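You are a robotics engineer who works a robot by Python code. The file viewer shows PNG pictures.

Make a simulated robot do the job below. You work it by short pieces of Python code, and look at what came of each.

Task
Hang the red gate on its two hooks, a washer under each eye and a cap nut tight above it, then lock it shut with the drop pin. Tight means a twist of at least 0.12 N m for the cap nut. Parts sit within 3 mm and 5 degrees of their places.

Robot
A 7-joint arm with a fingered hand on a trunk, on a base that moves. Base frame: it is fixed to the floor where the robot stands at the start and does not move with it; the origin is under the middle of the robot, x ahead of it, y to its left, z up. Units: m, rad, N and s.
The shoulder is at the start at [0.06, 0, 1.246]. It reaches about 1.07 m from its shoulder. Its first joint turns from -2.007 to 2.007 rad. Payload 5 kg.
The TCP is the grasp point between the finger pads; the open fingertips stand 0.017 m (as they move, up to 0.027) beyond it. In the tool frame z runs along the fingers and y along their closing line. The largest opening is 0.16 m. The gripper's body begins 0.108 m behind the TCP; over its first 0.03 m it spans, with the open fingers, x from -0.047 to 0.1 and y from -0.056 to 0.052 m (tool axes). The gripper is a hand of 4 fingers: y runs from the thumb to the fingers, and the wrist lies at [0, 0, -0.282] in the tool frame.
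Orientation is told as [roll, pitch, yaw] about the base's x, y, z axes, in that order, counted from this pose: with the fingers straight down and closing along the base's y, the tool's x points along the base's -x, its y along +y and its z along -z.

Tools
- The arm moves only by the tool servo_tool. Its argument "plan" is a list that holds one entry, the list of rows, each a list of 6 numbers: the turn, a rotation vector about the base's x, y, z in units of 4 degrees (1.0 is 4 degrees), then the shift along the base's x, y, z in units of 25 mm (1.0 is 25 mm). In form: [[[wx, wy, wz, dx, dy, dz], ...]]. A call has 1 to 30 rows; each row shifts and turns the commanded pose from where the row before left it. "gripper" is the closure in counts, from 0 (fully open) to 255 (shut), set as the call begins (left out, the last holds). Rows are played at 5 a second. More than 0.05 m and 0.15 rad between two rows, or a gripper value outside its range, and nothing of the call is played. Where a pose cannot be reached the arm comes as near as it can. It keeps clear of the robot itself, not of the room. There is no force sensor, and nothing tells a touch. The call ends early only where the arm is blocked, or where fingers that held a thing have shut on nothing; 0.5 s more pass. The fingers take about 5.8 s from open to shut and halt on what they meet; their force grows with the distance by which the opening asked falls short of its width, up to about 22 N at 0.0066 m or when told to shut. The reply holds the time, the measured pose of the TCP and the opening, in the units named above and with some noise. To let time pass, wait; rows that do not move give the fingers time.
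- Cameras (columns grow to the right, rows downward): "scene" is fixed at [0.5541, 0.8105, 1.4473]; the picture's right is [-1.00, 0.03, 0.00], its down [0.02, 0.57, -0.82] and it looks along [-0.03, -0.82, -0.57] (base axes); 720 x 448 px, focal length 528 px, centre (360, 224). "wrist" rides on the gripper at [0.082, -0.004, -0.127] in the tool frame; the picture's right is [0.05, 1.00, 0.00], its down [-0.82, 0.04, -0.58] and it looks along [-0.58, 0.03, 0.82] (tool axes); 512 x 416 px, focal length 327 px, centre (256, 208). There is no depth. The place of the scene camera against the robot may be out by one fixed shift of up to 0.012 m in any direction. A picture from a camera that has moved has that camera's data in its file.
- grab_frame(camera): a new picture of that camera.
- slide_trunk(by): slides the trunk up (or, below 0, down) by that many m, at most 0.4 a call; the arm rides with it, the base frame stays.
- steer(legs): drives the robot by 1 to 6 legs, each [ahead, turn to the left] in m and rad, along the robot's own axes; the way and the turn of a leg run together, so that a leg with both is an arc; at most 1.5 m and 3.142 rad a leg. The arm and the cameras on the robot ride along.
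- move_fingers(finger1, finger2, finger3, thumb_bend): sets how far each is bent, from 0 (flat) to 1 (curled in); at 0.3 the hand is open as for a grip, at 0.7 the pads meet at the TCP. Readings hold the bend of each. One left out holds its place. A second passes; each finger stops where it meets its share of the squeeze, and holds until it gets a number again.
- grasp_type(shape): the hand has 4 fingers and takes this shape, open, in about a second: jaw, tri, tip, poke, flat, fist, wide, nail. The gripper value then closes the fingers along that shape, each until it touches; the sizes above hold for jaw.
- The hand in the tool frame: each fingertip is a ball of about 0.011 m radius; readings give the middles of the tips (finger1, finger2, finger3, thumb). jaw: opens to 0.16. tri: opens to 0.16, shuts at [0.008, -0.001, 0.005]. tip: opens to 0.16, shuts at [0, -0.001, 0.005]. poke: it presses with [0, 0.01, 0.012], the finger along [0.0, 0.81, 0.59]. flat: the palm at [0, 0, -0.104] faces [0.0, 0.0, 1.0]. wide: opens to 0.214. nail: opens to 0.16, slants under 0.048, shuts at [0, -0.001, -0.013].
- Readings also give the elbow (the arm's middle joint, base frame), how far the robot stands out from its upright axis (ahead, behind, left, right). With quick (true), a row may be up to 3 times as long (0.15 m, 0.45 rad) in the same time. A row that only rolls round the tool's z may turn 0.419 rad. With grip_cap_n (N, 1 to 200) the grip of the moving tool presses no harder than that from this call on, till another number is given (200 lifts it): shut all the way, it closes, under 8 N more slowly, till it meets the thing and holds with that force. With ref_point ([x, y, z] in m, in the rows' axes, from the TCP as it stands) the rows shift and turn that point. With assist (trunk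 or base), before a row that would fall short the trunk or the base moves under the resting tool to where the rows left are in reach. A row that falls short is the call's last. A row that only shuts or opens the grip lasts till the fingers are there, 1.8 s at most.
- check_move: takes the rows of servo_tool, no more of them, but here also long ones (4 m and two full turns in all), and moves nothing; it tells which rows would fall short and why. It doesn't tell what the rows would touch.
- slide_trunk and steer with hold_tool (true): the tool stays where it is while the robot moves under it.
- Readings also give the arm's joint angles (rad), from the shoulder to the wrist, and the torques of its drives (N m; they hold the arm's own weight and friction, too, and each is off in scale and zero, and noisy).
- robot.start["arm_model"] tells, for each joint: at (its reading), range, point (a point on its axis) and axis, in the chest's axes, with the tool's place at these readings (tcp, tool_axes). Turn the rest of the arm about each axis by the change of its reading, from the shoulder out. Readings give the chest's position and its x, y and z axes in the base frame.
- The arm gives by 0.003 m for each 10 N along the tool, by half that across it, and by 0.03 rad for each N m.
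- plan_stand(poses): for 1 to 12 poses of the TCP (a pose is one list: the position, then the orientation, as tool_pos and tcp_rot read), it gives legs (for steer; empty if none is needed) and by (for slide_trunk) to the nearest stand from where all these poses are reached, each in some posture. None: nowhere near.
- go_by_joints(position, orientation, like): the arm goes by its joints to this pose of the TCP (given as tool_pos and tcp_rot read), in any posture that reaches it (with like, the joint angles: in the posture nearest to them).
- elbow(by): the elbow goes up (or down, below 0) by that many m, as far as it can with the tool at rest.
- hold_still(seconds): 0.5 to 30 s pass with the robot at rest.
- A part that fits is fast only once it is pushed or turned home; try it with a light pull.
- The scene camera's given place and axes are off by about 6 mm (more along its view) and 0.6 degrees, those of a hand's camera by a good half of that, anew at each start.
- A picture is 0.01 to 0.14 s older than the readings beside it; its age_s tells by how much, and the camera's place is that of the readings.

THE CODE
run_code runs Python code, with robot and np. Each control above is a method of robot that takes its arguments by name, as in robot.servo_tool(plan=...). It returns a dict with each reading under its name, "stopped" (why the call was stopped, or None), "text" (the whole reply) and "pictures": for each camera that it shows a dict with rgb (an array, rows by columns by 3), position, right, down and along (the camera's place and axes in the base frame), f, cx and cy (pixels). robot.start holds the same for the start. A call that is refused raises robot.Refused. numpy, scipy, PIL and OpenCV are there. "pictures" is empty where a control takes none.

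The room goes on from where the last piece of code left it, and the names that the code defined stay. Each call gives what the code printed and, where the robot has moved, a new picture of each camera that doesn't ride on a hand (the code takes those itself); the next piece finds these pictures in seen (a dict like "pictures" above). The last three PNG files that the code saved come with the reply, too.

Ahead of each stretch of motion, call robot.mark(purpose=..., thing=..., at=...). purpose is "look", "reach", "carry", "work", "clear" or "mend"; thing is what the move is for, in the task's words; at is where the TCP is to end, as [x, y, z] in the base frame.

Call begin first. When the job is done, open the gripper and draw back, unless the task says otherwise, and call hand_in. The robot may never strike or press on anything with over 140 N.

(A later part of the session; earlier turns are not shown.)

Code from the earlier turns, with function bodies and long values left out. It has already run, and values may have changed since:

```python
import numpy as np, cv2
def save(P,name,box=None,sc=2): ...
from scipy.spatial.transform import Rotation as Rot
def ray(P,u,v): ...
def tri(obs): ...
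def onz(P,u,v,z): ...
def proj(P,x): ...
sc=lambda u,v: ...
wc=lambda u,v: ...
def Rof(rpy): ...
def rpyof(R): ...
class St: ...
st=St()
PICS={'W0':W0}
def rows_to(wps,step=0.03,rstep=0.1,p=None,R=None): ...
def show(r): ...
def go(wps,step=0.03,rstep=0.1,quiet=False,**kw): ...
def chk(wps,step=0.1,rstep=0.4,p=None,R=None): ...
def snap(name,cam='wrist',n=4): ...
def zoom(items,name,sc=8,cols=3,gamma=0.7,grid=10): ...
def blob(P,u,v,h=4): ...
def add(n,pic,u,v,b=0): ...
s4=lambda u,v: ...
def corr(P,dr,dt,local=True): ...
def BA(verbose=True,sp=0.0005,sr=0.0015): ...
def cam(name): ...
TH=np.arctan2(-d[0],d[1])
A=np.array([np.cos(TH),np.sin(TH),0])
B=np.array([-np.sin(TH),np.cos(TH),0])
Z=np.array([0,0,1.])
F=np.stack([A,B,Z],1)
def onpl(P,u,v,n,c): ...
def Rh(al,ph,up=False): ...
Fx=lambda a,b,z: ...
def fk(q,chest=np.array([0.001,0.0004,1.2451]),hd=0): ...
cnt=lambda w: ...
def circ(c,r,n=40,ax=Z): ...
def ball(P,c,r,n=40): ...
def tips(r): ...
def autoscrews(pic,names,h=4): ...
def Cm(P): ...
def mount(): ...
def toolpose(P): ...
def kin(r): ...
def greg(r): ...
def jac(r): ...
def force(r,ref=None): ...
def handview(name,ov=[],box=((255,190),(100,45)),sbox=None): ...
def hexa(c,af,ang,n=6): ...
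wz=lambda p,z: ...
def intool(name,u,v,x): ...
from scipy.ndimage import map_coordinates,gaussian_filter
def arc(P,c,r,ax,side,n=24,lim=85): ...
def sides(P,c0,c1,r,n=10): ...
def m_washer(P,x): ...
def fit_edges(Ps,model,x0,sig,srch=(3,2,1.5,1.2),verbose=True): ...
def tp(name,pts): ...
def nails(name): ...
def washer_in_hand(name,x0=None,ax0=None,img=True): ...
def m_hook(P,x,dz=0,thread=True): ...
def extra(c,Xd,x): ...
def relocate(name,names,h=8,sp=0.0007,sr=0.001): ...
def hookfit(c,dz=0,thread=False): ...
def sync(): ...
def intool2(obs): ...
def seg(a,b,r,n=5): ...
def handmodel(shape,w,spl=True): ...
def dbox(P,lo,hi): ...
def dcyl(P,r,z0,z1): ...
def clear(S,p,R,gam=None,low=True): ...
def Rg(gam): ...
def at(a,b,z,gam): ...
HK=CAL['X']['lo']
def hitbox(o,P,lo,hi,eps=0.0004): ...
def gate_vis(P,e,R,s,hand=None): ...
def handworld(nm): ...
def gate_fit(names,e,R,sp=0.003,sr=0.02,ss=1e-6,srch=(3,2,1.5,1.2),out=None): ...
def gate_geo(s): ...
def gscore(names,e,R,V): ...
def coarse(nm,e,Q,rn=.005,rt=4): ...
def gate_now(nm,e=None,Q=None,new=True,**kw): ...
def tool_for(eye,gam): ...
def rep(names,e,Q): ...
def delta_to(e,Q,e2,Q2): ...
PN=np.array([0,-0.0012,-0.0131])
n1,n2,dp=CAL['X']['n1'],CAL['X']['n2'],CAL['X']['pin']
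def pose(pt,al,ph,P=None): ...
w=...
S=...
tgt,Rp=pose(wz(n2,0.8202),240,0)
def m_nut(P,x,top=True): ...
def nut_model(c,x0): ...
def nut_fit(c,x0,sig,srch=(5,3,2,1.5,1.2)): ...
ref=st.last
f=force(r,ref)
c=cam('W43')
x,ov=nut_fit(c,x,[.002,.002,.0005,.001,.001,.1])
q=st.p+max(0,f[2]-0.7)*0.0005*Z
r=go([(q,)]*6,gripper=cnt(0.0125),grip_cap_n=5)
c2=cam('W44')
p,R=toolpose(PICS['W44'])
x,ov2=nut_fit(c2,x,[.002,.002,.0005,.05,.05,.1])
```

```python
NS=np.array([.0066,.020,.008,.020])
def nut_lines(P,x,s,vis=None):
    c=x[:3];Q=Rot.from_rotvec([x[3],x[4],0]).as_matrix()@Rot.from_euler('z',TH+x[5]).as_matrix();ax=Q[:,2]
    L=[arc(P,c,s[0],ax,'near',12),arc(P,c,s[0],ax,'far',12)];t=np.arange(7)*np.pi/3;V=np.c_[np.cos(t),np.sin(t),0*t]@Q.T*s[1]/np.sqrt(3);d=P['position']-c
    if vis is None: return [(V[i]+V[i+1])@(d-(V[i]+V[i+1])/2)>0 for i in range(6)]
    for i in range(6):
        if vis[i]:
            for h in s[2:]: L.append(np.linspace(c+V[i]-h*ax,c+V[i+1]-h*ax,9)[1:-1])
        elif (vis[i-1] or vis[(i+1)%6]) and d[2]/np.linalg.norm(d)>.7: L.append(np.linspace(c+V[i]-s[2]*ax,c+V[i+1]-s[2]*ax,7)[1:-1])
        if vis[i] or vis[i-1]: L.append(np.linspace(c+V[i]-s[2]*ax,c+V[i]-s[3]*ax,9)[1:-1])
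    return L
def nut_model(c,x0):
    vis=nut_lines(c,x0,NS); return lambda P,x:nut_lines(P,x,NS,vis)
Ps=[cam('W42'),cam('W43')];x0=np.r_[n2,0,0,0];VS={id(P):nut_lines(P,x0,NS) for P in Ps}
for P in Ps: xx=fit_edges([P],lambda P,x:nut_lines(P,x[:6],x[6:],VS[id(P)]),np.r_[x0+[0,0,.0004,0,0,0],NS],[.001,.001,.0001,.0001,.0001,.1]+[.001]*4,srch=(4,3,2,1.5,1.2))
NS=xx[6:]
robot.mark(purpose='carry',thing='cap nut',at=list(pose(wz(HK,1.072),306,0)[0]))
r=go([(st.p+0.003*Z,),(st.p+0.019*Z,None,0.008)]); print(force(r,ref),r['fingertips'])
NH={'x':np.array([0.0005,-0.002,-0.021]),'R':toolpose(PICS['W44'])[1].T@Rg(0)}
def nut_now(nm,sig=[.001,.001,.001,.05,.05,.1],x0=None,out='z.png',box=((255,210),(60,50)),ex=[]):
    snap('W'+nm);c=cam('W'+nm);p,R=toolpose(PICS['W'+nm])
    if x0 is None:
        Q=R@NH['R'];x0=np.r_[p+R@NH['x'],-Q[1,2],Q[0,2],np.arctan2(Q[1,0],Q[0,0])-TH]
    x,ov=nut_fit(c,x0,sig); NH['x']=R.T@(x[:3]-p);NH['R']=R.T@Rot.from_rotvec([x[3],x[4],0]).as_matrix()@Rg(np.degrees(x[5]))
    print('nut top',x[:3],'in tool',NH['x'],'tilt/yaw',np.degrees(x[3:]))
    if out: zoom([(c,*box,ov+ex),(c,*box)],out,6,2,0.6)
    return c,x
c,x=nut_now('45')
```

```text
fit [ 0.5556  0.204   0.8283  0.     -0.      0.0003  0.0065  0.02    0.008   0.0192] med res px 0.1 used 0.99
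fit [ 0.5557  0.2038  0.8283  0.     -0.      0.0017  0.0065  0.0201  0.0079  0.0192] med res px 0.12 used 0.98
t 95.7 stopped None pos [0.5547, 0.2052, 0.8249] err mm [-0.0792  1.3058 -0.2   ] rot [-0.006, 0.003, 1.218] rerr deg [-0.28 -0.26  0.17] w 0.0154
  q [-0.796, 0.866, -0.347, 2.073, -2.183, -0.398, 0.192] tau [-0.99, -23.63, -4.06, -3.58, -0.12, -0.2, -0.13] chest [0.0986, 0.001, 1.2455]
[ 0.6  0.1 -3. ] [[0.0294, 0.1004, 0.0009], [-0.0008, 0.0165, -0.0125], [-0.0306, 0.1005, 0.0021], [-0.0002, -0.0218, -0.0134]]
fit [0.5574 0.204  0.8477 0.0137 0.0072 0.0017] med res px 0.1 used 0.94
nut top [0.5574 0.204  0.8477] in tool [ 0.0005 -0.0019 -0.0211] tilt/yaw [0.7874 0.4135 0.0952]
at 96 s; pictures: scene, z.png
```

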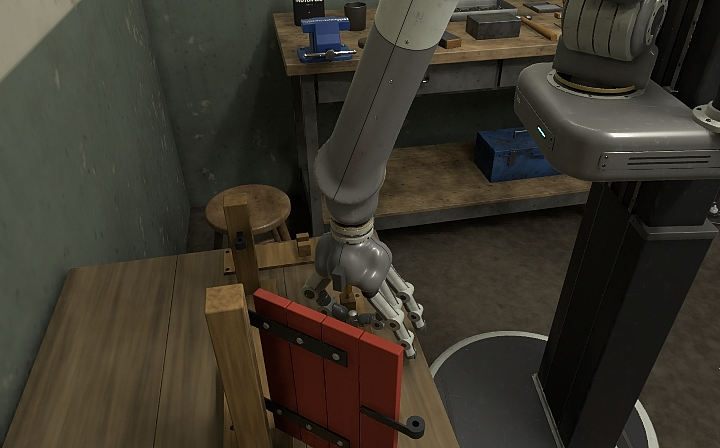

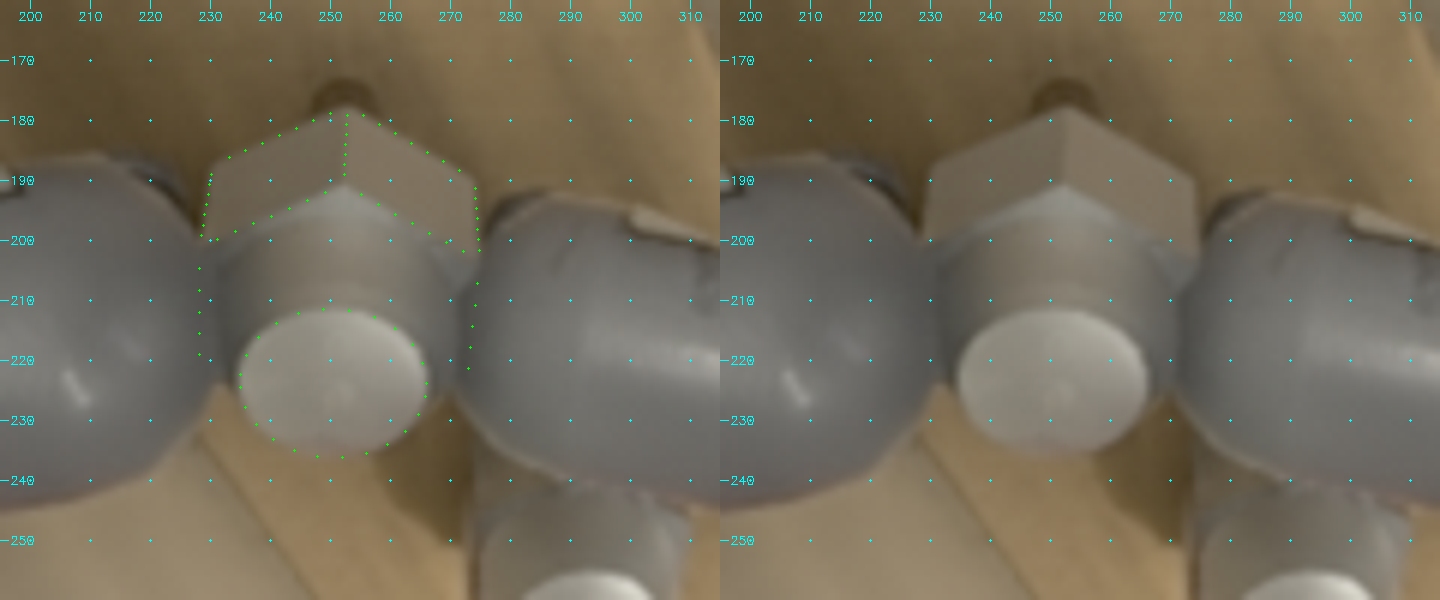

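```python
def pathclear(wps,S,gam=139,low=False):
    rows,_,_=rows_to(wps,0.005,0.03); p,R=st.p.copy(),st.R.copy(); mn={}
    for r_ in rows:
        R=Rot.from_rotvec(np.radians(np.array(r_[:3])*4)).as_matrix()@R;p=p+np.array(r_[3:])*.025
        o=clear(S,p,R,gam,low); o['pin']=round(1000*(dcyl(p+S[:,:3]@R.T-wz(dp,0),.007,.8,.867)-S[:,3]).min())
        for k in o: mn[k]=min(mn.get(k,999),o[k])
    print('clear',mn); return mn
w=[(st.p+0.06*Z,None,0.02),pose([0.60,0.26,1.02],270,0,NH['x']),pose(wz(HK,1.115)-0.05*B-0.025*A,298,0,NH['x']),(*pose(wz(HK,1.118)-0.008*B-0.004*A,306,0,NH['x']),0.018),pose(wz(HK,1.110)-[0.001,0.0005,0],306,0,NH['x'])]
mn=pathclear(w,handmodel('nail',.018))
if min(mn.values())>3:
    r=go(w,step=0.028); print(force(r),r['fingertips'])
    c,x=nut_now('46',box=((255,190),(60,70)),ex=[circ(wz(HK,1.0617),.003,16),circ(wz(HK,1.051),.009,24)]); print('hook-nut',wz(HK,1.0617)-x[:3])
    save(PICS['W46'],'w.png',None,2)
```

```text
clear {'post': 7, 'lpost': 92, 'sill': 69, 'gate': 34, 'pin': 23}
t 99.7 stopped None pos [0.6871, 0.3763, 1.0901] err mm [1.0039 1.5916 1.2407] rot [-0.005, 0.0, 2.369] rerr deg [ 0.2  -0.2   0.12] w 0.0154
  q [-0.878, 0.731, -0.408, 1.356, -2.473, -1.309, 0.0] tau [-0.84, -28.4, -3.97, -9.87, -0.1, -0.05, -0.19] chest [0.0991, -0.0005, 1.2465]
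[0.3 0.1 0. ] [[0.0294, 0.1007, 0.0026], [-0.0008, 0.0165, -0.0125], [-0.0306, 0.1005, 0.0021], [-0.0002, -0.0218, -0.0134]]
fit [0.6892 0.3768 1.1124 0.     0.0157 1.1515] med res px 0.11 used 0.88
nut top [0.6892 0.3768 1.1124] in tool [ 0.0009 -0.0019 -0.0218] tilt/yaw [ 0.0004  0.8977 65.9778]
hook-nut [-0.0005 -0.0006 -0.0507]
at 100 s; pictures: scene, z.png, w.png
```

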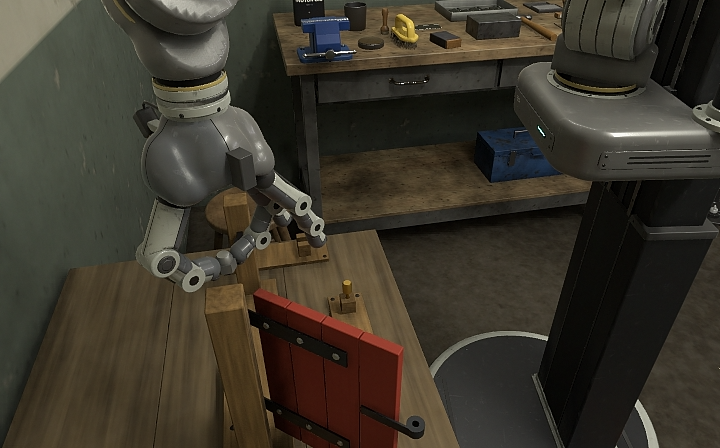

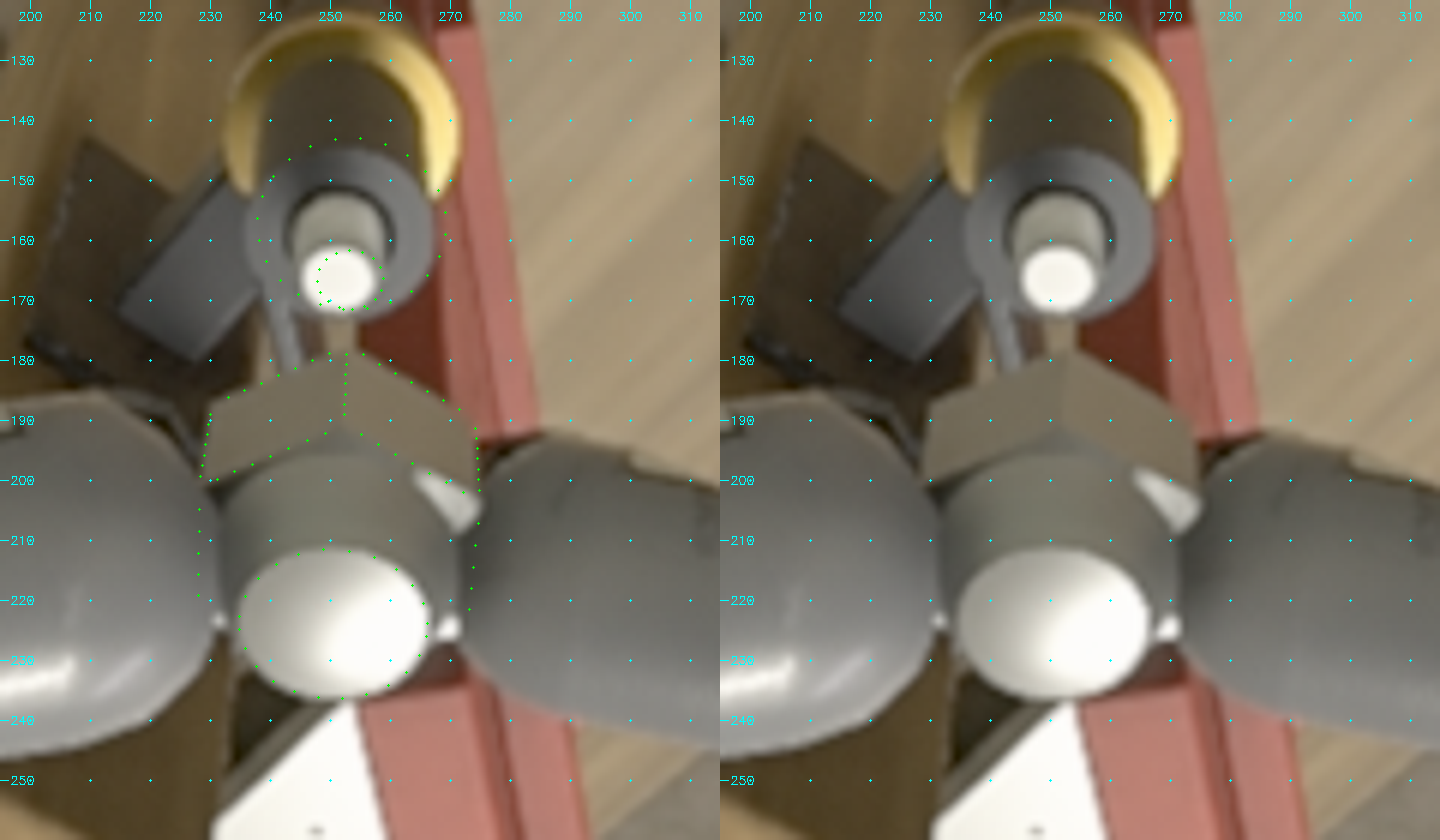

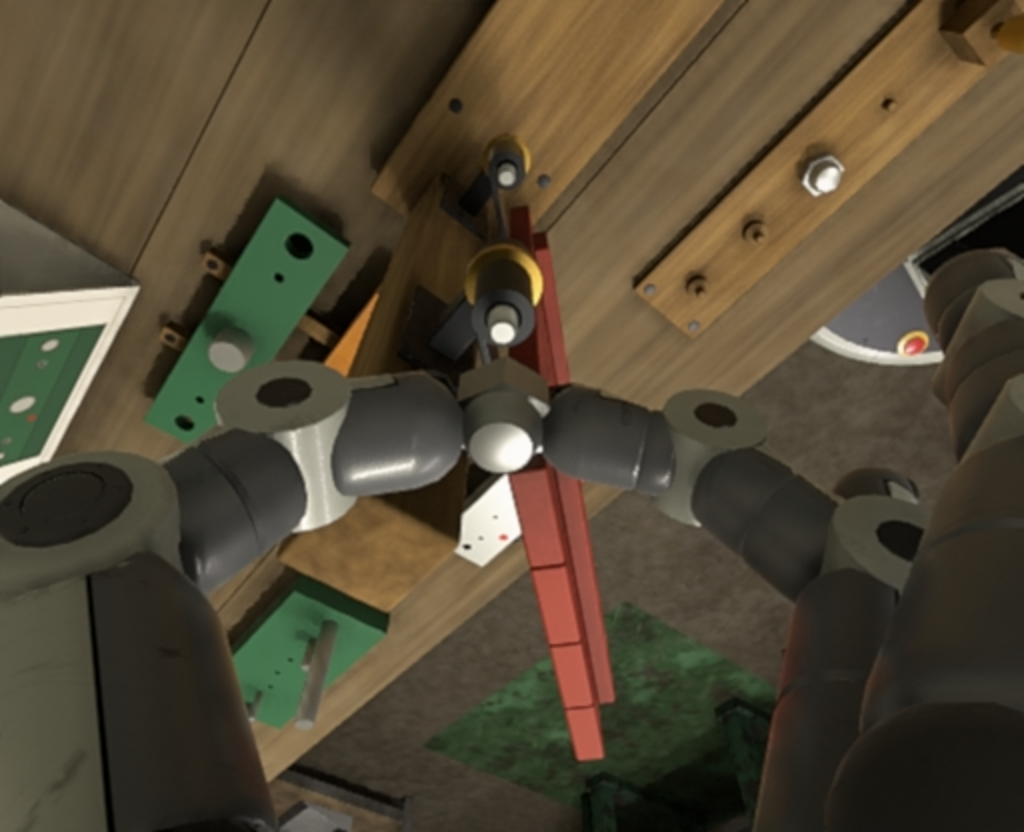

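```python
tip=onz(c,251.3,166.5,1.0617); p,R=toolpose(PICS['W46']); nb=p+R@[0.0005,-0.0018,-0.0016]; d=tip-nb; print(tip,d)
ref=st.last; OFF=nb-(st.p+st.R@[0.0005,-0.0018,-0.0016]); print('offset',OFF)
q=st.p+d
r=go([(q+0.012*Z,None,0.01),(q+0.003*Z,None,0.005),(q-0.002*Z,None,0.0025)]); f=force(r,ref); print(f)
c,x=nut_now('47',box=((255,200),(60,50)),ex=[circ(wz(HK,1.03),.012,24)])
```

```text
[0.6895 0.377  1.0617] [ 0.0005 -0.0001 -0.0305]
offset [0.0013 0.0015 0.0018]
t 101.4 stopped None pos [0.687, 0.376, 1.0561] err mm [ 0.3565  1.3623 -0.227 ] rot [-0.005, 0.0, 2.369] rerr deg [ 0.2  -0.2   0.12] w 0.0154
  q [-0.878, 0.77, -0.407, 1.381, -2.477, -1.237, -0.042] tau [-0.17, -29.29, -3.67, -9.68, -0.09, -0.06, -0.19] chest [0.0994, -0.0003, 1.2465]
[-0.1  0.2 -0.7]
fit [ 0.6908  0.3752  1.0792 -0.0015  0.0094  1.1575] med res px 0.2 used 0.87
nut top [0.6908 0.3752 1.0792] in tool [ 0.0009 -0.0018 -0.0218] tilt/yaw [-0.0857  0.5371 66.3174]
at 101 s; pictures: scene, z.png
```

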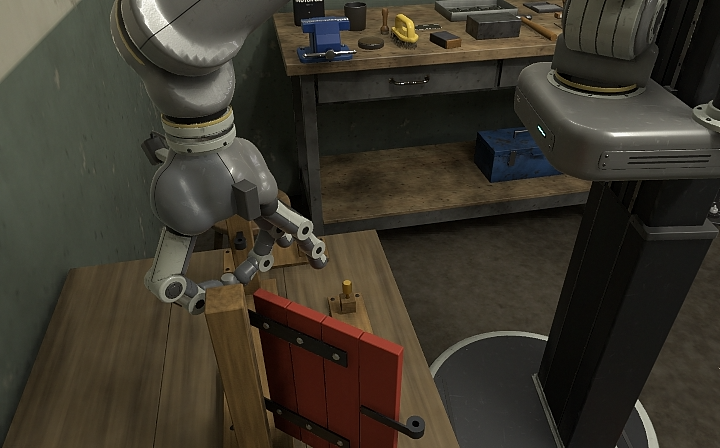

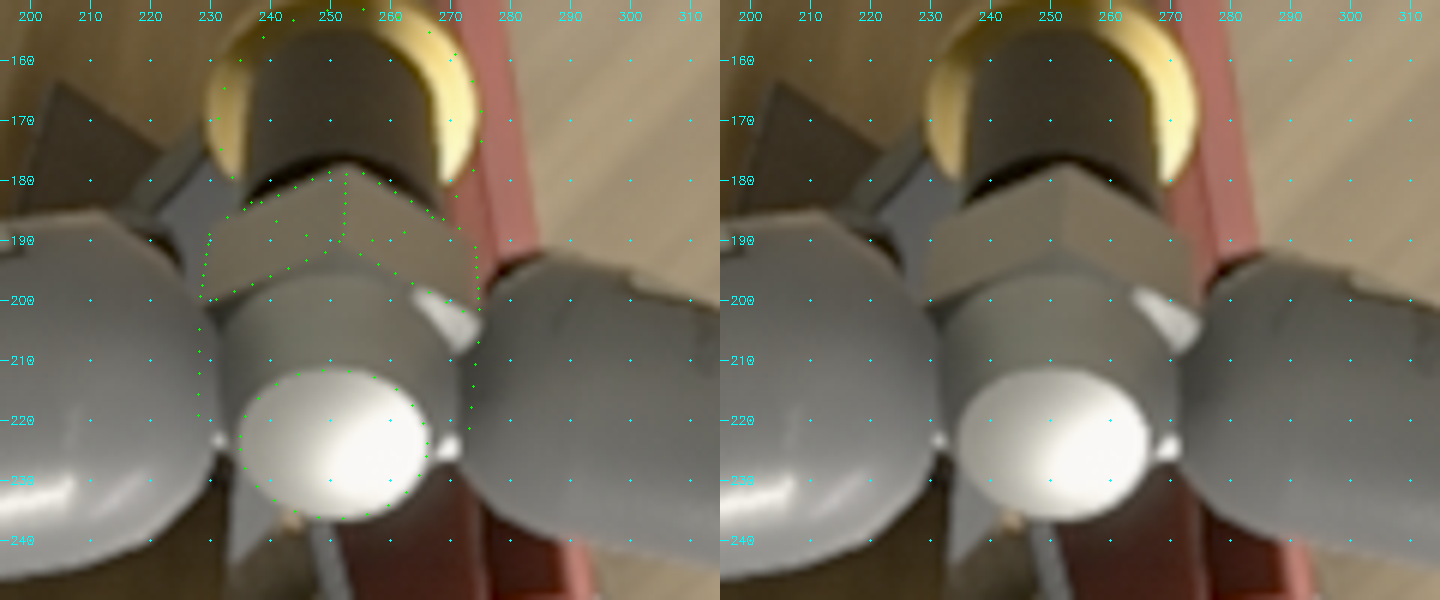

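```python
for i in range(3):
    r=go([(st.p-0.002*Z,)],step=0.001); f=force(r,ref); print(f)
    if f[2]>1.3: break
c,x=nut_now('48',box=((255,200),(60,50)),ex=[circ(wz(HK,1.03),.012,24)])
```

```text
t 102.1 stopped None pos [0.687, 0.3759, 1.0554] err mm [0.3565 1.2623 1.073 ] rot [-0.005, 0.0, 2.369] rerr deg [ 0.2  -0.2   0.12] w 0.0154
  q [-0.878, 0.771, -0.407, 1.381, -2.477, -1.234, -0.044] tau [-0.56, -29.68, -4.31, -10.03, -0.25, 0.07, -0.15] chest [0.0992, -0.0003, 1.2465]
[-0.7  0.1 -1.2]
t 102.8 stopped None pos [0.6881, 0.3745, 1.0549] err mm [ 1.4565 -0.1377  2.573 ] rot [-0.007, 0.0, 2.368] rerr deg [ 0.29 -0.28  0.06] w 0.0154
  q [-0.878, 0.773, -0.407, 1.382, -2.477, -1.23, -0.044] tau [-0.33, -26.46, -3.5, -9.43, -0.11, 0.15, -0.16] chest [0.0991, -0.0004, 1.2466]
[-1.2 -0.4  3.6]
fit [ 0.6896  0.3753  1.0771  0.0093 -0.0039  1.152 ] med res px 0.16 used 0.84
nut top [0.6896 0.3753 1.0771] in tool [ 0.0007 -0.0015 -0.022 ] tilt/yaw [ 0.5314 -0.2212 66.0041]
at 103 s; pictures: scene, z.png
```

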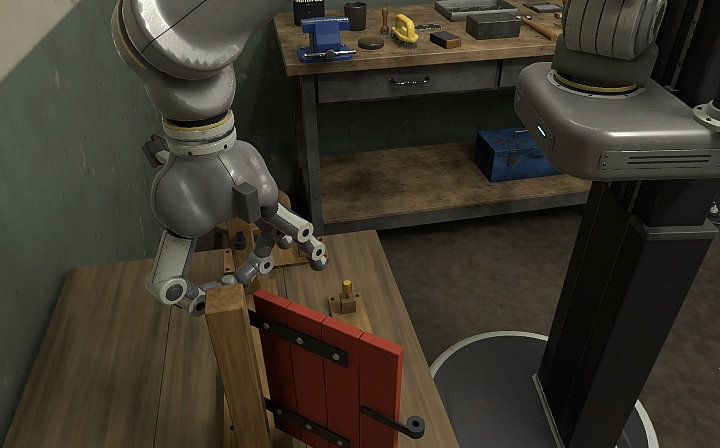

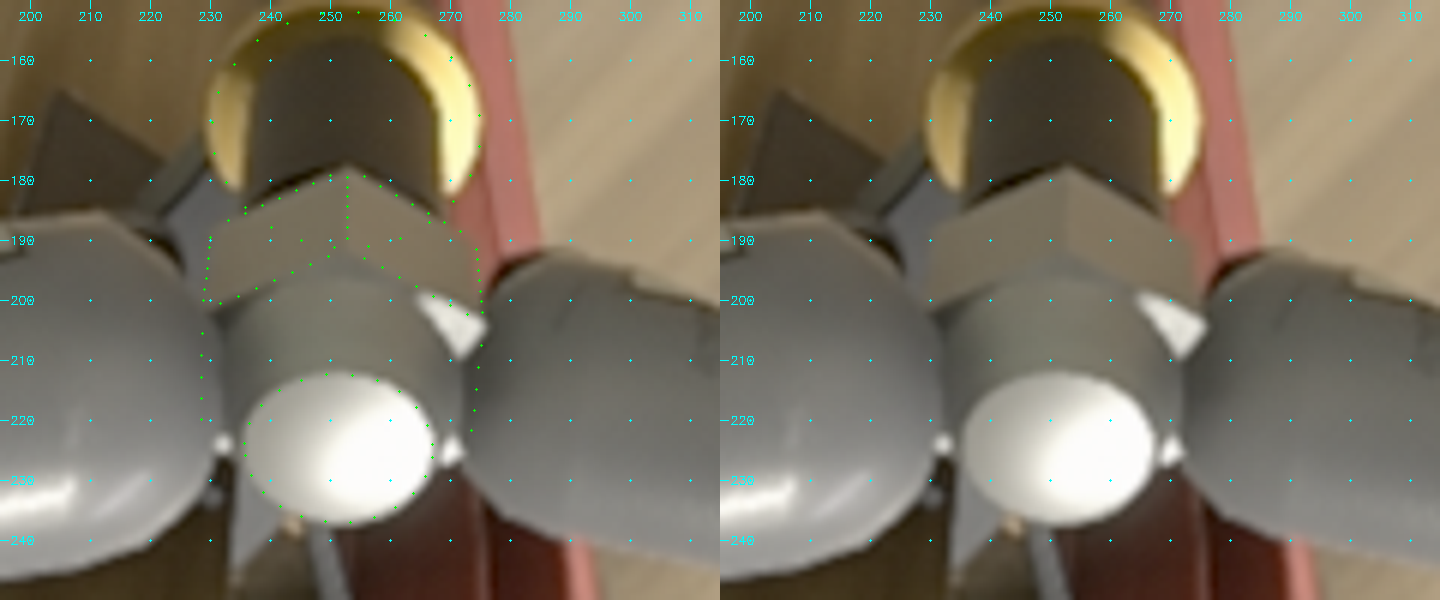

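```python
NA=np.array([0.0005,-0.0016,-0.012])
def swing(deg,dz=0,P=None,n=None,p=None,R=None):
    p=st.p if p is None else p;R=st.R if R is None else R
    P=NA if P is None else P; c0=p+R@P; n=n or int(np.ceil(abs(deg)/8))
    out=[]
    for i in range(1,n+1):
        Q=Rot.from_euler('z',np.radians(deg*i/n)).as_matrix()@R; out.append((c0+dz*i/n*Z-Q@P,Q))
    return out
def alpha(R=None):
    R=st.R if R is None else R; y=R[:,1]@F; return (np.degrees(np.arctan2(y[1],y[0]))+90)%360
def nutstate(nm,zw,z0,yaw0,out='z.png',new=True):
    if new: snap('W'+nm)
    c=cam('W'+nm);p,R=toolpose(PICS['W'+nm])
    mw=lambda P,x:[arc(P,x[:3],.012,Z,'near',24,80),arc(P,x[:3]-.003*Z,.012,Z,'near',16,60)]
    w=fit_edges(c,mw,wz(HK,zw),[.002,.002,1e-5],srch=(4,3,2,1.5,1.2),verbose=False)
    best=None
    im=np.asarray(c['rgb'],float);gm=np.minimum(np.sqrt(sum(gaussian_filter(im,(.8,.8,0),order=o)**2 for o in((1,0,0),(0,1,0))).sum(-1)),8)
    for dz in np.arange(-.002,.0021,.0004):
        for dy in range(-30,30,2):
            x=np.r_[w[:2],z0+dz,0,0,np.radians(yaw0+dy)];uv=proj(c,np.vstack(nut_model(c,x)(c,x)));s=map_coordinates(gm,[uv[:,1]-.5,uv[:,0]-.5],order=1).mean()
            if best is None or s>best[0]: best=(s,x)
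    x=best[1];mm=nut_model(c,x);x=fit_edges(c,mm,x,[.0001,.0001,.002,.005,.005,.1],srch=(2,1.5,1.2),verbose=False)
    yaw=np.degrees(x[5]); print(f'[{nm}] top {x[2]:.4f} yaw {yaw:.1f} hand {alpha(R):.1f} rel {(yaw-alpha(R)+30)%60-30:.1f} tilt',np.degrees(x[3:5]).round(1),'washer off',((w-wz(HK,zw))[:2]*1000).round(1),'nut in tool',(R.T@(x[:3]-p)*1000).round(1))
    it=(c,(255,200),(50,55),mm(c,x)+mw(c,w))
    if out: zoom([it,it[:3]],out,6,2,0.6)
    return x,it,R.T@(x[:3]-p)
x0,it0,_=nutstate('48',1.0297,1.077,306,None,False)
robot.mark(purpose='work',thing='upper cap nut',at=list(st.p))
r=go(swing(-44),rstep=0.145); print(force(r,ref),r['fingertips'])
x,it,_=nutstate('49',1.0297,1.077,262); zoom([it0,it,it[:3]],'z.png',5,3,0.6)
```

```text
[48] top 1.0764 yaw 306.0 hand 306.2 rel -0.1 tilt [-0. -0.] washer off [ 0.6 -0.3] nut in tool [  0.2  -1.6 -21.2]
t 104.4 stopped None pos [0.6862, 0.3778, 1.0536] err mm [-0.3066  1.9139  1.273 ] rot [-0.005, 0.003, 1.603] rerr deg [-0.16 -0.29  0.23] w 0.0158
  q [-0.958, 0.805, -0.532, 1.374, -2.368, -1.262, 0.677] tau [-0.99, -26.78, -4.74, -8.64, 0.09, 0.03, -0.12] chest [0.0993, -0.0003, 1.2463]
[-0.1 -0.6  3.1] [[0.0294, 0.1007, 0.0026], [-0.0008, 0.0165, -0.0125], [-0.0306, 0.1005, 0.0021], [-0.0002, -0.0218, -0.0134]]
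[49] top 1.0760 yaw 263.7 hand 262.2 rel 1.5 tilt [-0.1  0.1] washer off [0.6 0.4] nut in tool [  0.8  -1.7 -22.5]
at 104 s; pictures: scene, z.png
```

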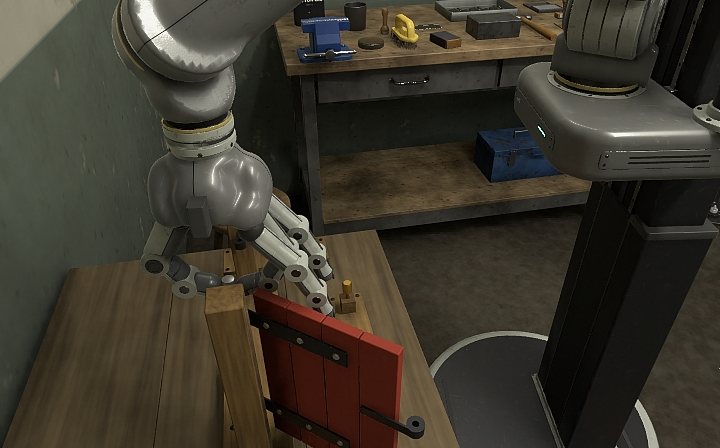

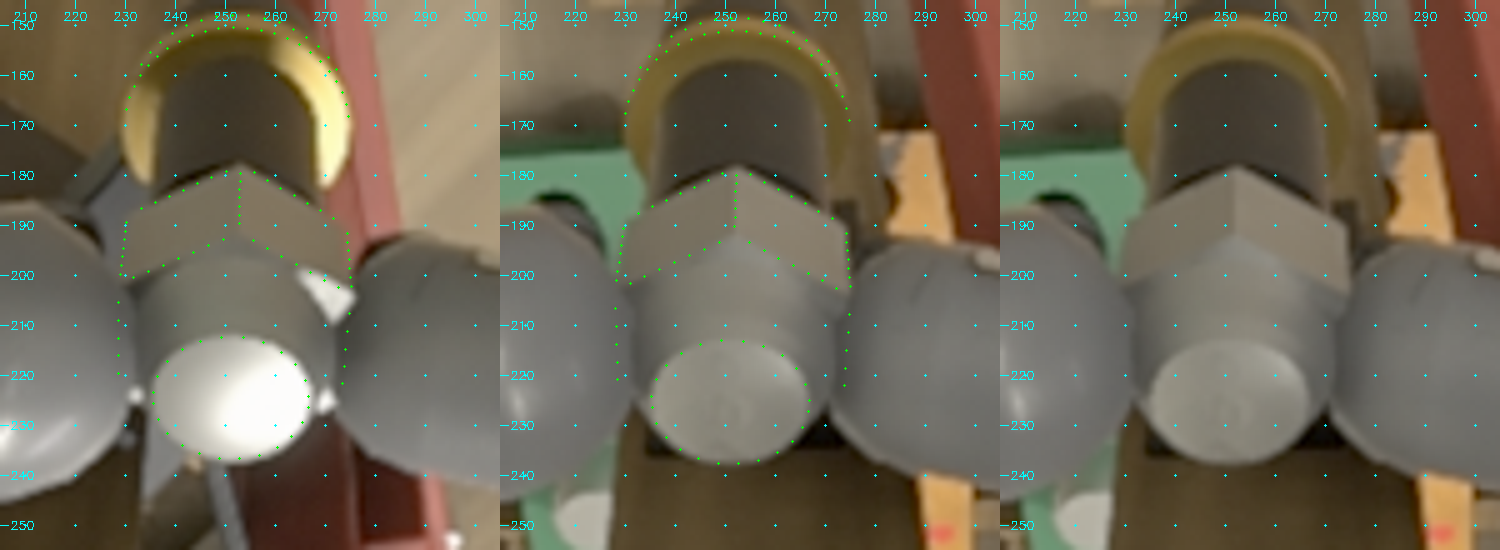

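```python
w=swing(46,-0.0012,n=4)
r=go([(st.p,)]+w,rstep=0.145,gripper=cnt(0.028),grip_cap_n=200); print(force(r,ref),r['fingertips'])
x,it0,_=nutstate('50',1.0297,1.076,323,None)
r=go([(st.p,)],gripper=cnt(0.0125),grip_cap_n=10); print(force(r,ref),r['fingertips'])
x,it,_=nutstate('51',1.0297,1.076,315,None); zoom([it0,it,it[:3]],'z.png',5,3,0.6)
```

```text
t 107.4 stopped None pos [0.687, 0.3758, 1.0524] err mm [0.3279 1.2133 1.273 ] rot [-0.003, -0.001, 2.403] rerr deg [ 0.17 -0.07  0.07] w 0.0278
  q [-0.874, 0.775, -0.401, 1.381, -2.482, -1.229, -0.079] tau [-0.28, -28.48, -3.9, -9.67, -0.11, -0.01, -0.2] chest [0.0994, -0.0006, 1.2462]
[-0.5  0.1  0.5] [[0.0296, 0.1237, -0.0141], [-0.0005, 0.0235, -0.0125], [-0.0294, 0.1228, -0.0132], [-0.0003, -0.0267, -0.014]]
[50] top 1.0761 yaw 323.5 hand 308.2 rel 15.3 tilt [-0.  0.] washer off [ 1.2 -0.4] nut in tool [ -0.1  -1.8 -23.7]
t 108.7 stopped None pos [0.6869, 0.3753, 1.052] err mm [0.2279 0.7133 0.873 ] rot [-0.003, 0.0, 2.401] rerr deg [ 0.13 -0.12 -0.04] w 0.0185
  q [-0.874, 0.775, -0.401, 1.381, -2.48, -1.229, -0.077] tau [-0.44, -29.23, -3.65, -10.45, -0.1, -0.31, -0.07] chest [0.0993, -0.0003, 1.2463]
[ 0.6  0.4 -1.4] [[0.03, 0.1093, -0.0035], [-0.0002, 0.0177, -0.0121], [-0.0304, 0.1101, -0.0041], [-0.0002, -0.0236, -0.0138]]
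[51] top 1.0761 yaw 320.2 hand 308.0 rel 12.2 tilt [-0. -0.] washer off [ 1.2 -0.4] nut in tool [  0.5  -1.6 -24.1]
at 109 s; pictures: scene, z.png
```

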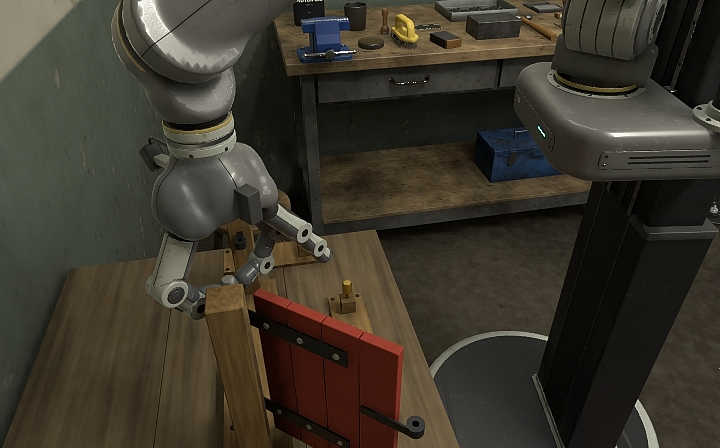

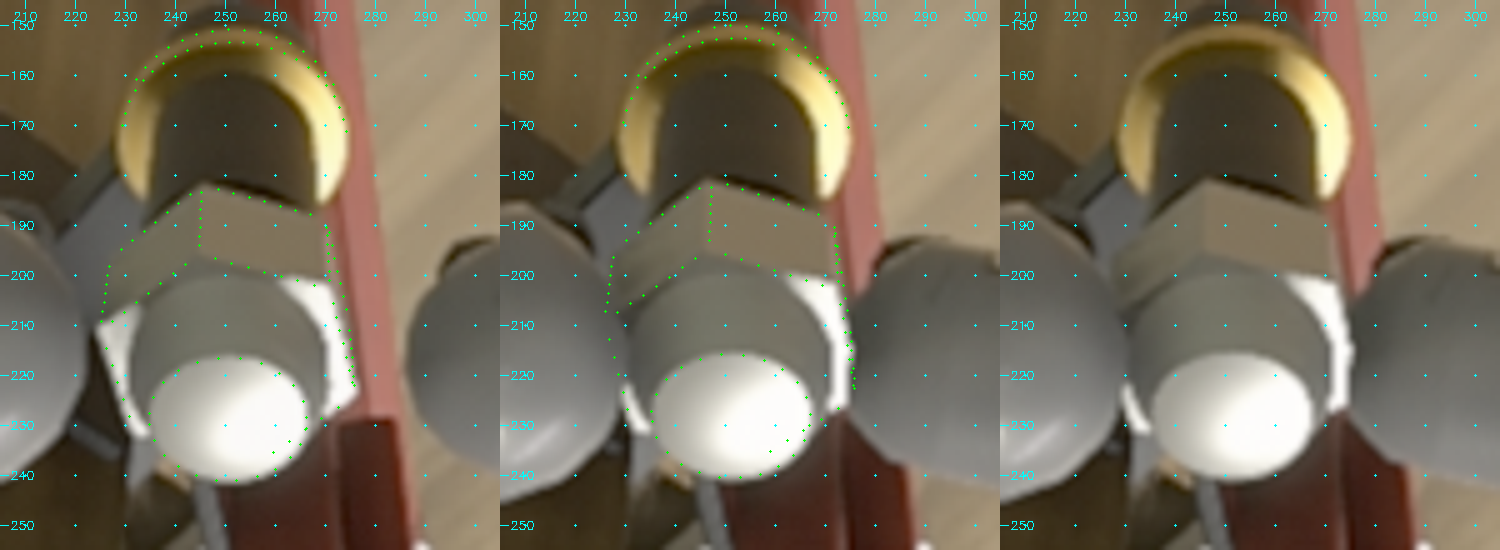

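```python
r=go(swing(-46,-0.0004),rstep=0.145); print(force(r,ref),r['fingertips'])
x,it,_=nutstate('52',1.0297,1.0757,275)
```

```text
t 110.3 stopped None pos [0.6874, 0.3772, 1.0511] err mm [0.8934 1.3139 0.373 ] rot [-0.003, -0.001, 1.596] rerr deg [ 0.06 -0.17 -0.17] w 0.0166
  q [-0.956, 0.806, -0.534, 1.379, -2.36, -1.255, 0.674] tau [-1.64, -27.52, -3.87, -9.21, 0.23, -0.57, -0.07] chest [0.0996, -0.0003, 1.2467]
[ 2.5 -0.3  0.7] [[0.0298, 0.0945, 0.0044], [0.0005, 0.0173, -0.0119], [-0.0303, 0.0952, 0.003], [-0.0008, -0.0222, -0.0135]]
[52] top 1.0762 yaw 273.8 hand 261.8 rel 12.0 tilt [-0.1  0.1] washer off [0.2 1.3] nut in tool [ -0.1  -1.5 -23.5]
at 110 s; pictures: scene, z.png
```

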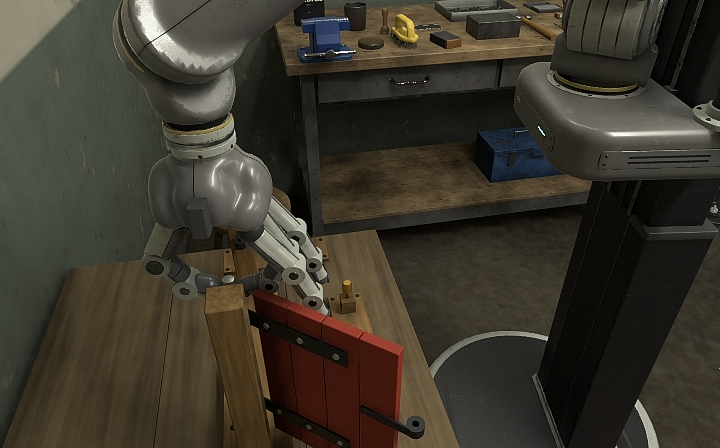

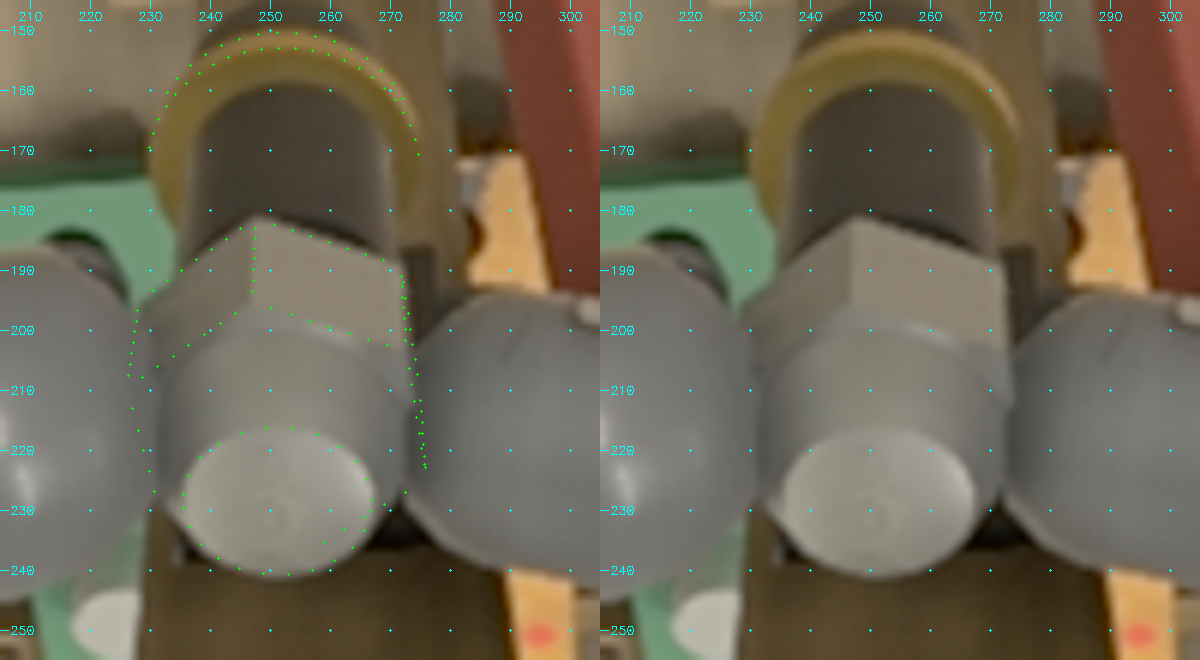

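```python
LOG={'n':52,'tot':92.0,'x':x}
def cycle(zw,deg=46,cap=10,up=0.0008,down=0.0012,P=None,nback=4,nfwd=6,wclose=0.011):
    x=LOG['x'];items=[]
    r=go([(st.p,)]+swing(deg,up,P,n=nback),rstep=0.21 if nback<5 else 0.149,gripper=cnt(0.028),grip_cap_n=200,quiet=True)
    assert not r['stopped']
    LOG['n']+=1; xa,it,_=nutstate(str(LOG['n']),zw,x[2],np.degrees(x[5]),None); items.append(it); rf=st.last
    r=go([(st.p,)]+swing(-deg,-down,P,n=nfwd),rstep=0.149,gripper=cnt(wclose),grip_cap_n=cap,quiet=True)
    assert not r['stopped']
    LOG['n']+=1; xb,it,_=nutstate(str(LOG['n']),zw,xa[2],np.degrees(xa[5])-deg+12,None); items.append(it)
    d=np.degrees(xa[5]-xb[5]); LOG['tot']+=d; LOG['x']=xb
    print(f'   turned {d:.1f} total {LOG["tot"]:.0f} F',force(r,rf),'tau7',rf['joint torques'][6],r['joint torques'][6],'w',r['grip_width'],'tips',r['fingertips'],'q',r['joint angles'],'t',r['t'])
    return d,items
its=[]
for i in range(3):
    d,it=cycle(1.0297); its+=it
    if abs(d-48)>10: break
zoom([i[:3] for i in its],'z.png',5,3,0.6)
```

```text
[53] top 1.0759 yaw 274.4 hand 308.4 rel 26.1 tilt [0.  0.1] washer off [0.5 0.5] nut in tool [  0.3  -2.2 -24.7]
[54] top 1.0758 yaw 227.5 hand 262.0 rel 25.5 tilt [-0.  0.] washer off [1.4 0.2] nut in tool [  0.3  -1.6 -24.4]
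   turned 46.9 total 139 F [0.9 2.3 0.4] tau7 -0.15 -0.16 w 0.0175 tips [[0.0307, 0.1084, -0.0012], [0.0003, 0.0187, -0.0114], [-0.0301, 0.0951, 0.0051], [0.0001, -0.0228, -0.0141]] q [-0.96, 0.808, -0.539, 1.381, -2.358, -1.255, 0.667] t 115.0
[55] top 1.0762 yaw 228.3 hand 308.4 rel -20.0 tilt [0. 0.] washer off [1.2 0.6] nut in tool [  0.5  -1.9 -24.2]
[56] top 1.0759 yaw 200.0 hand 261.9 rel -1.9 tilt [-0.1  0.1] washer off [0.7 0.9] nut in tool [ -0.   -1.8 -24.2]
   turned 28.3 total 167 F [1.2 0.  3.1] tau7 -0.12 -0.15 w 0.0147 tips [[0.03, 0.0947, 0.004], [-0.0001, 0.0155, -0.0116], [-0.03, 0.1025, 0.002], [-0.0005, -0.0215, -0.0146]] q [-0.962, 0.808, -0.543, 1.381, -2.354, -1.253, 0.668] t 119.8
at 120 s; pictures: scene, z.png
```

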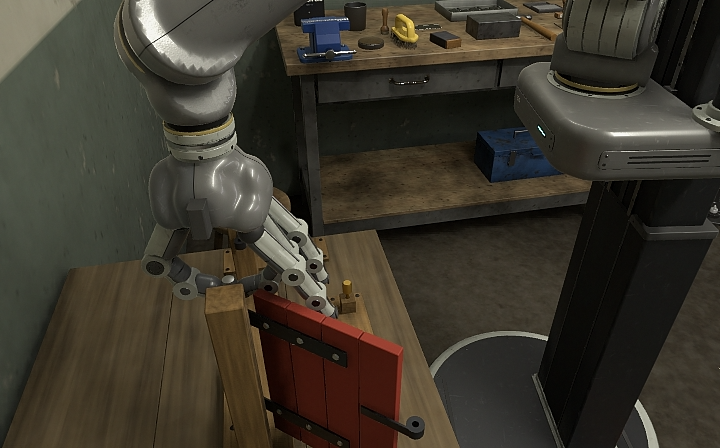

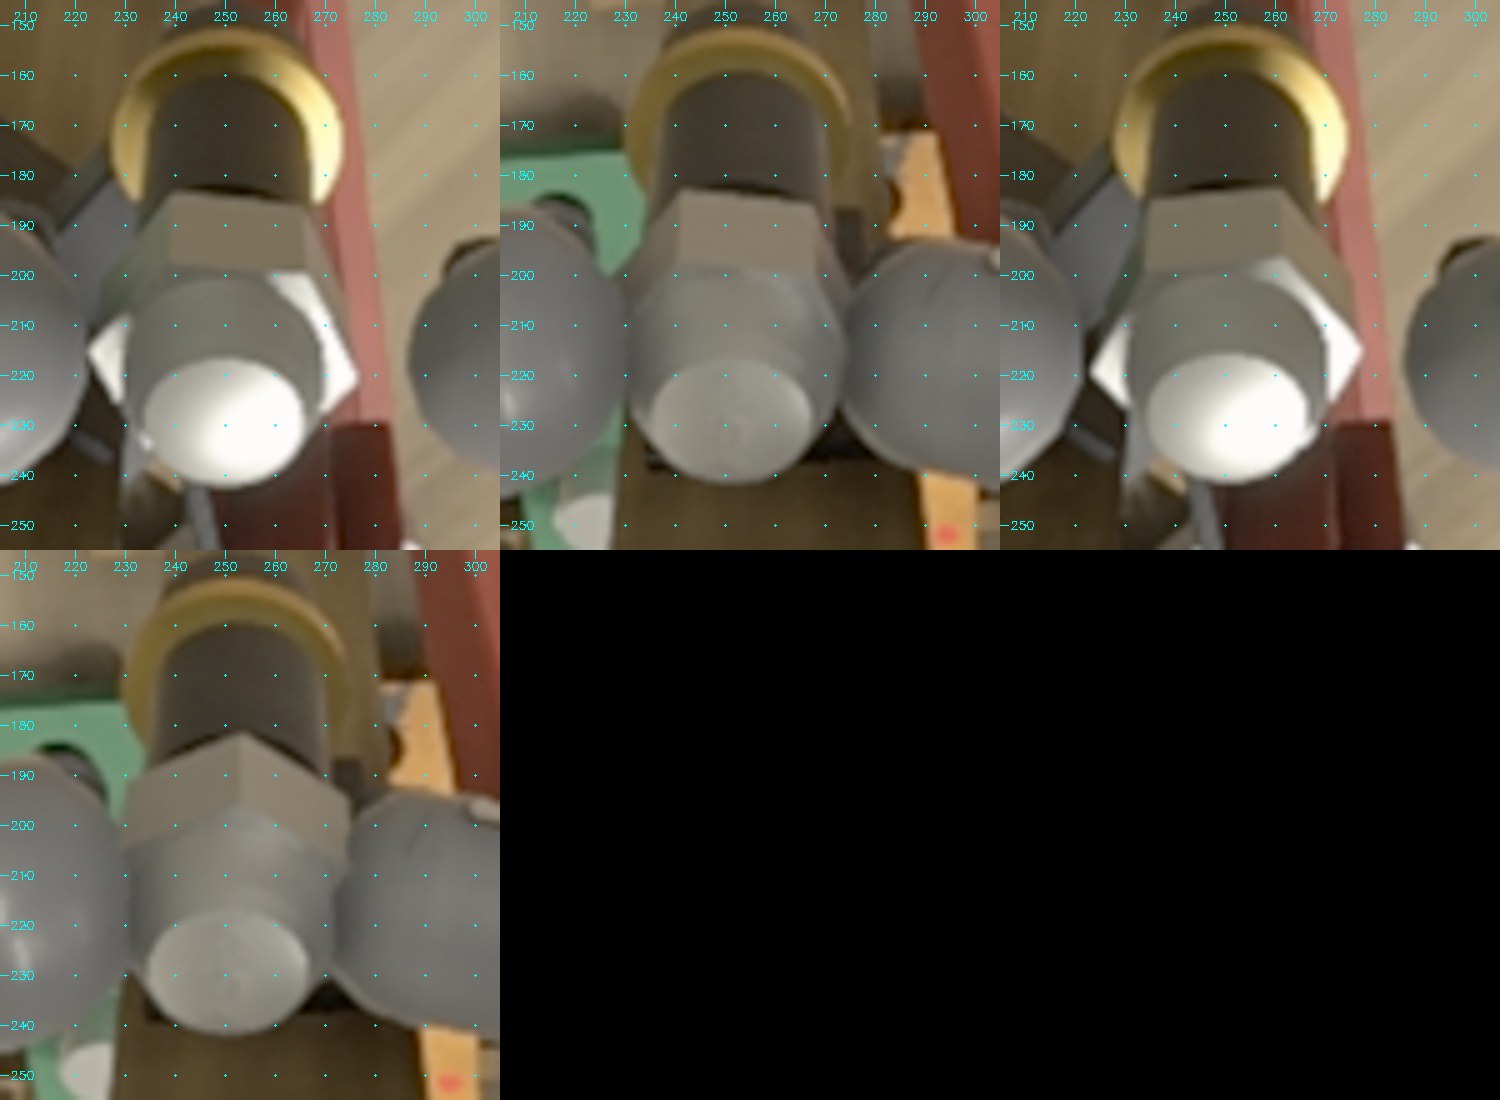

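```python
snap('S56','scene',10)
def cycle(zw,deg=46,cap=10,up=0.0008,down=0.001,P=None,nback=4,nfwd=6,wclose=0.011,wait=2,back=None):
    x=LOG['x'];items=[];back=deg if back is None else back
    r=go([(st.p,)]+swing(back,up,P,n=nback),rstep=0.21 if nback<5 else 0.149,gripper=cnt(0.028),grip_cap_n=200,quiet=True)
    assert not r['stopped']
    LOG['n']+=1; xa,it,_=nutstate(str(LOG['n']),zw,x[2],np.degrees(x[5]),None); items.append(it); rf=st.last; snap('S%d'%LOG['n'],'scene',6)
    r=go([(st.p,)]*wait+swing(-deg,-down,P,n=nfwd),rstep=0.149,gripper=cnt(wclose),grip_cap_n=cap,quiet=True)
    assert not r['stopped']
    LOG['n']+=1; xb,it,_=nutstate(str(LOG['n']),zw,xa[2],np.degrees(xa[5])-deg+16,None); items.append(it); snap('S%d'%LOG['n'],'scene',6)
    d=np.degrees(xa[5]-xb[5]); LOG['tot']+=d; LOG['x']=xb
    print(f'   turned {d:.1f} total {LOG["tot"]:.0f} F',force(r,rf),'tau7',rf['joint torques'][6],r['joint torques'][6],'w',r['grip_width'],'tips',r['fingertips'],'t',r['t'])
    return d,items
its=[]
for i in range(2):
    d,it=cycle(1.0297); its+=it
    if d<35: break
zoom([i[:3] for i in its],'z.png',5,4,0.6)
zoom([(PICS['S%d'%k],(229,282),12) for k in range(56,LOG['n']+1)],'z2.png',14,5,0.7,4)
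```

```text
[57] top 1.0759 yaw 199.3 hand 308.2 rel 11.1 tilt [-0.1  0. ] washer off [-0.   0.2] nut in tool [  0.5  -1.5 -24. ]
[58] top 1.0756 yaw 151.3 hand 261.8 rel 9.5 tilt [-0.   0.1] washer off [-1.3 -0.4] nut in tool [ -0.   -1.9 -24.9]
   turned 48.1 total 215 F [2.2 0.2 1.5] tau7 -0.14 -0.23 w 0.0164 tips [[0.0303, 0.0954, 0.0041], [0.0, 0.0163, -0.0134], [-0.0298, 0.0966, 0.0043], [-0.0006, -0.0222, -0.0141]] t 124.7
[59] top 1.0757 yaw 151.8 hand 308.4 rel 23.3 tilt [0. 0.] washer off [0.7 0.3] nut in tool [  0.5  -1.9 -24.1]
[60] top 1.0755 yaw 101.9 hand 261.8 rel 20.1 tilt [-0.1  0.1] washer off [ 0.4 -0.4] nut in tool [  0.1  -1.9 -24.8]
   turned 49.9 total 265 F [2.4 2.  0.1] tau7 -0.16 -0.28 w 0.0171 tips [[0.0298, 0.0952, 0.0049], [0.0002, 0.0181, -0.0121], [-0.0303, 0.0972, 0.0025], [-0.0005, -0.0231, -0.0137]] t 129.7
at 130 s; pictures: scene, z.png, z2.png
```

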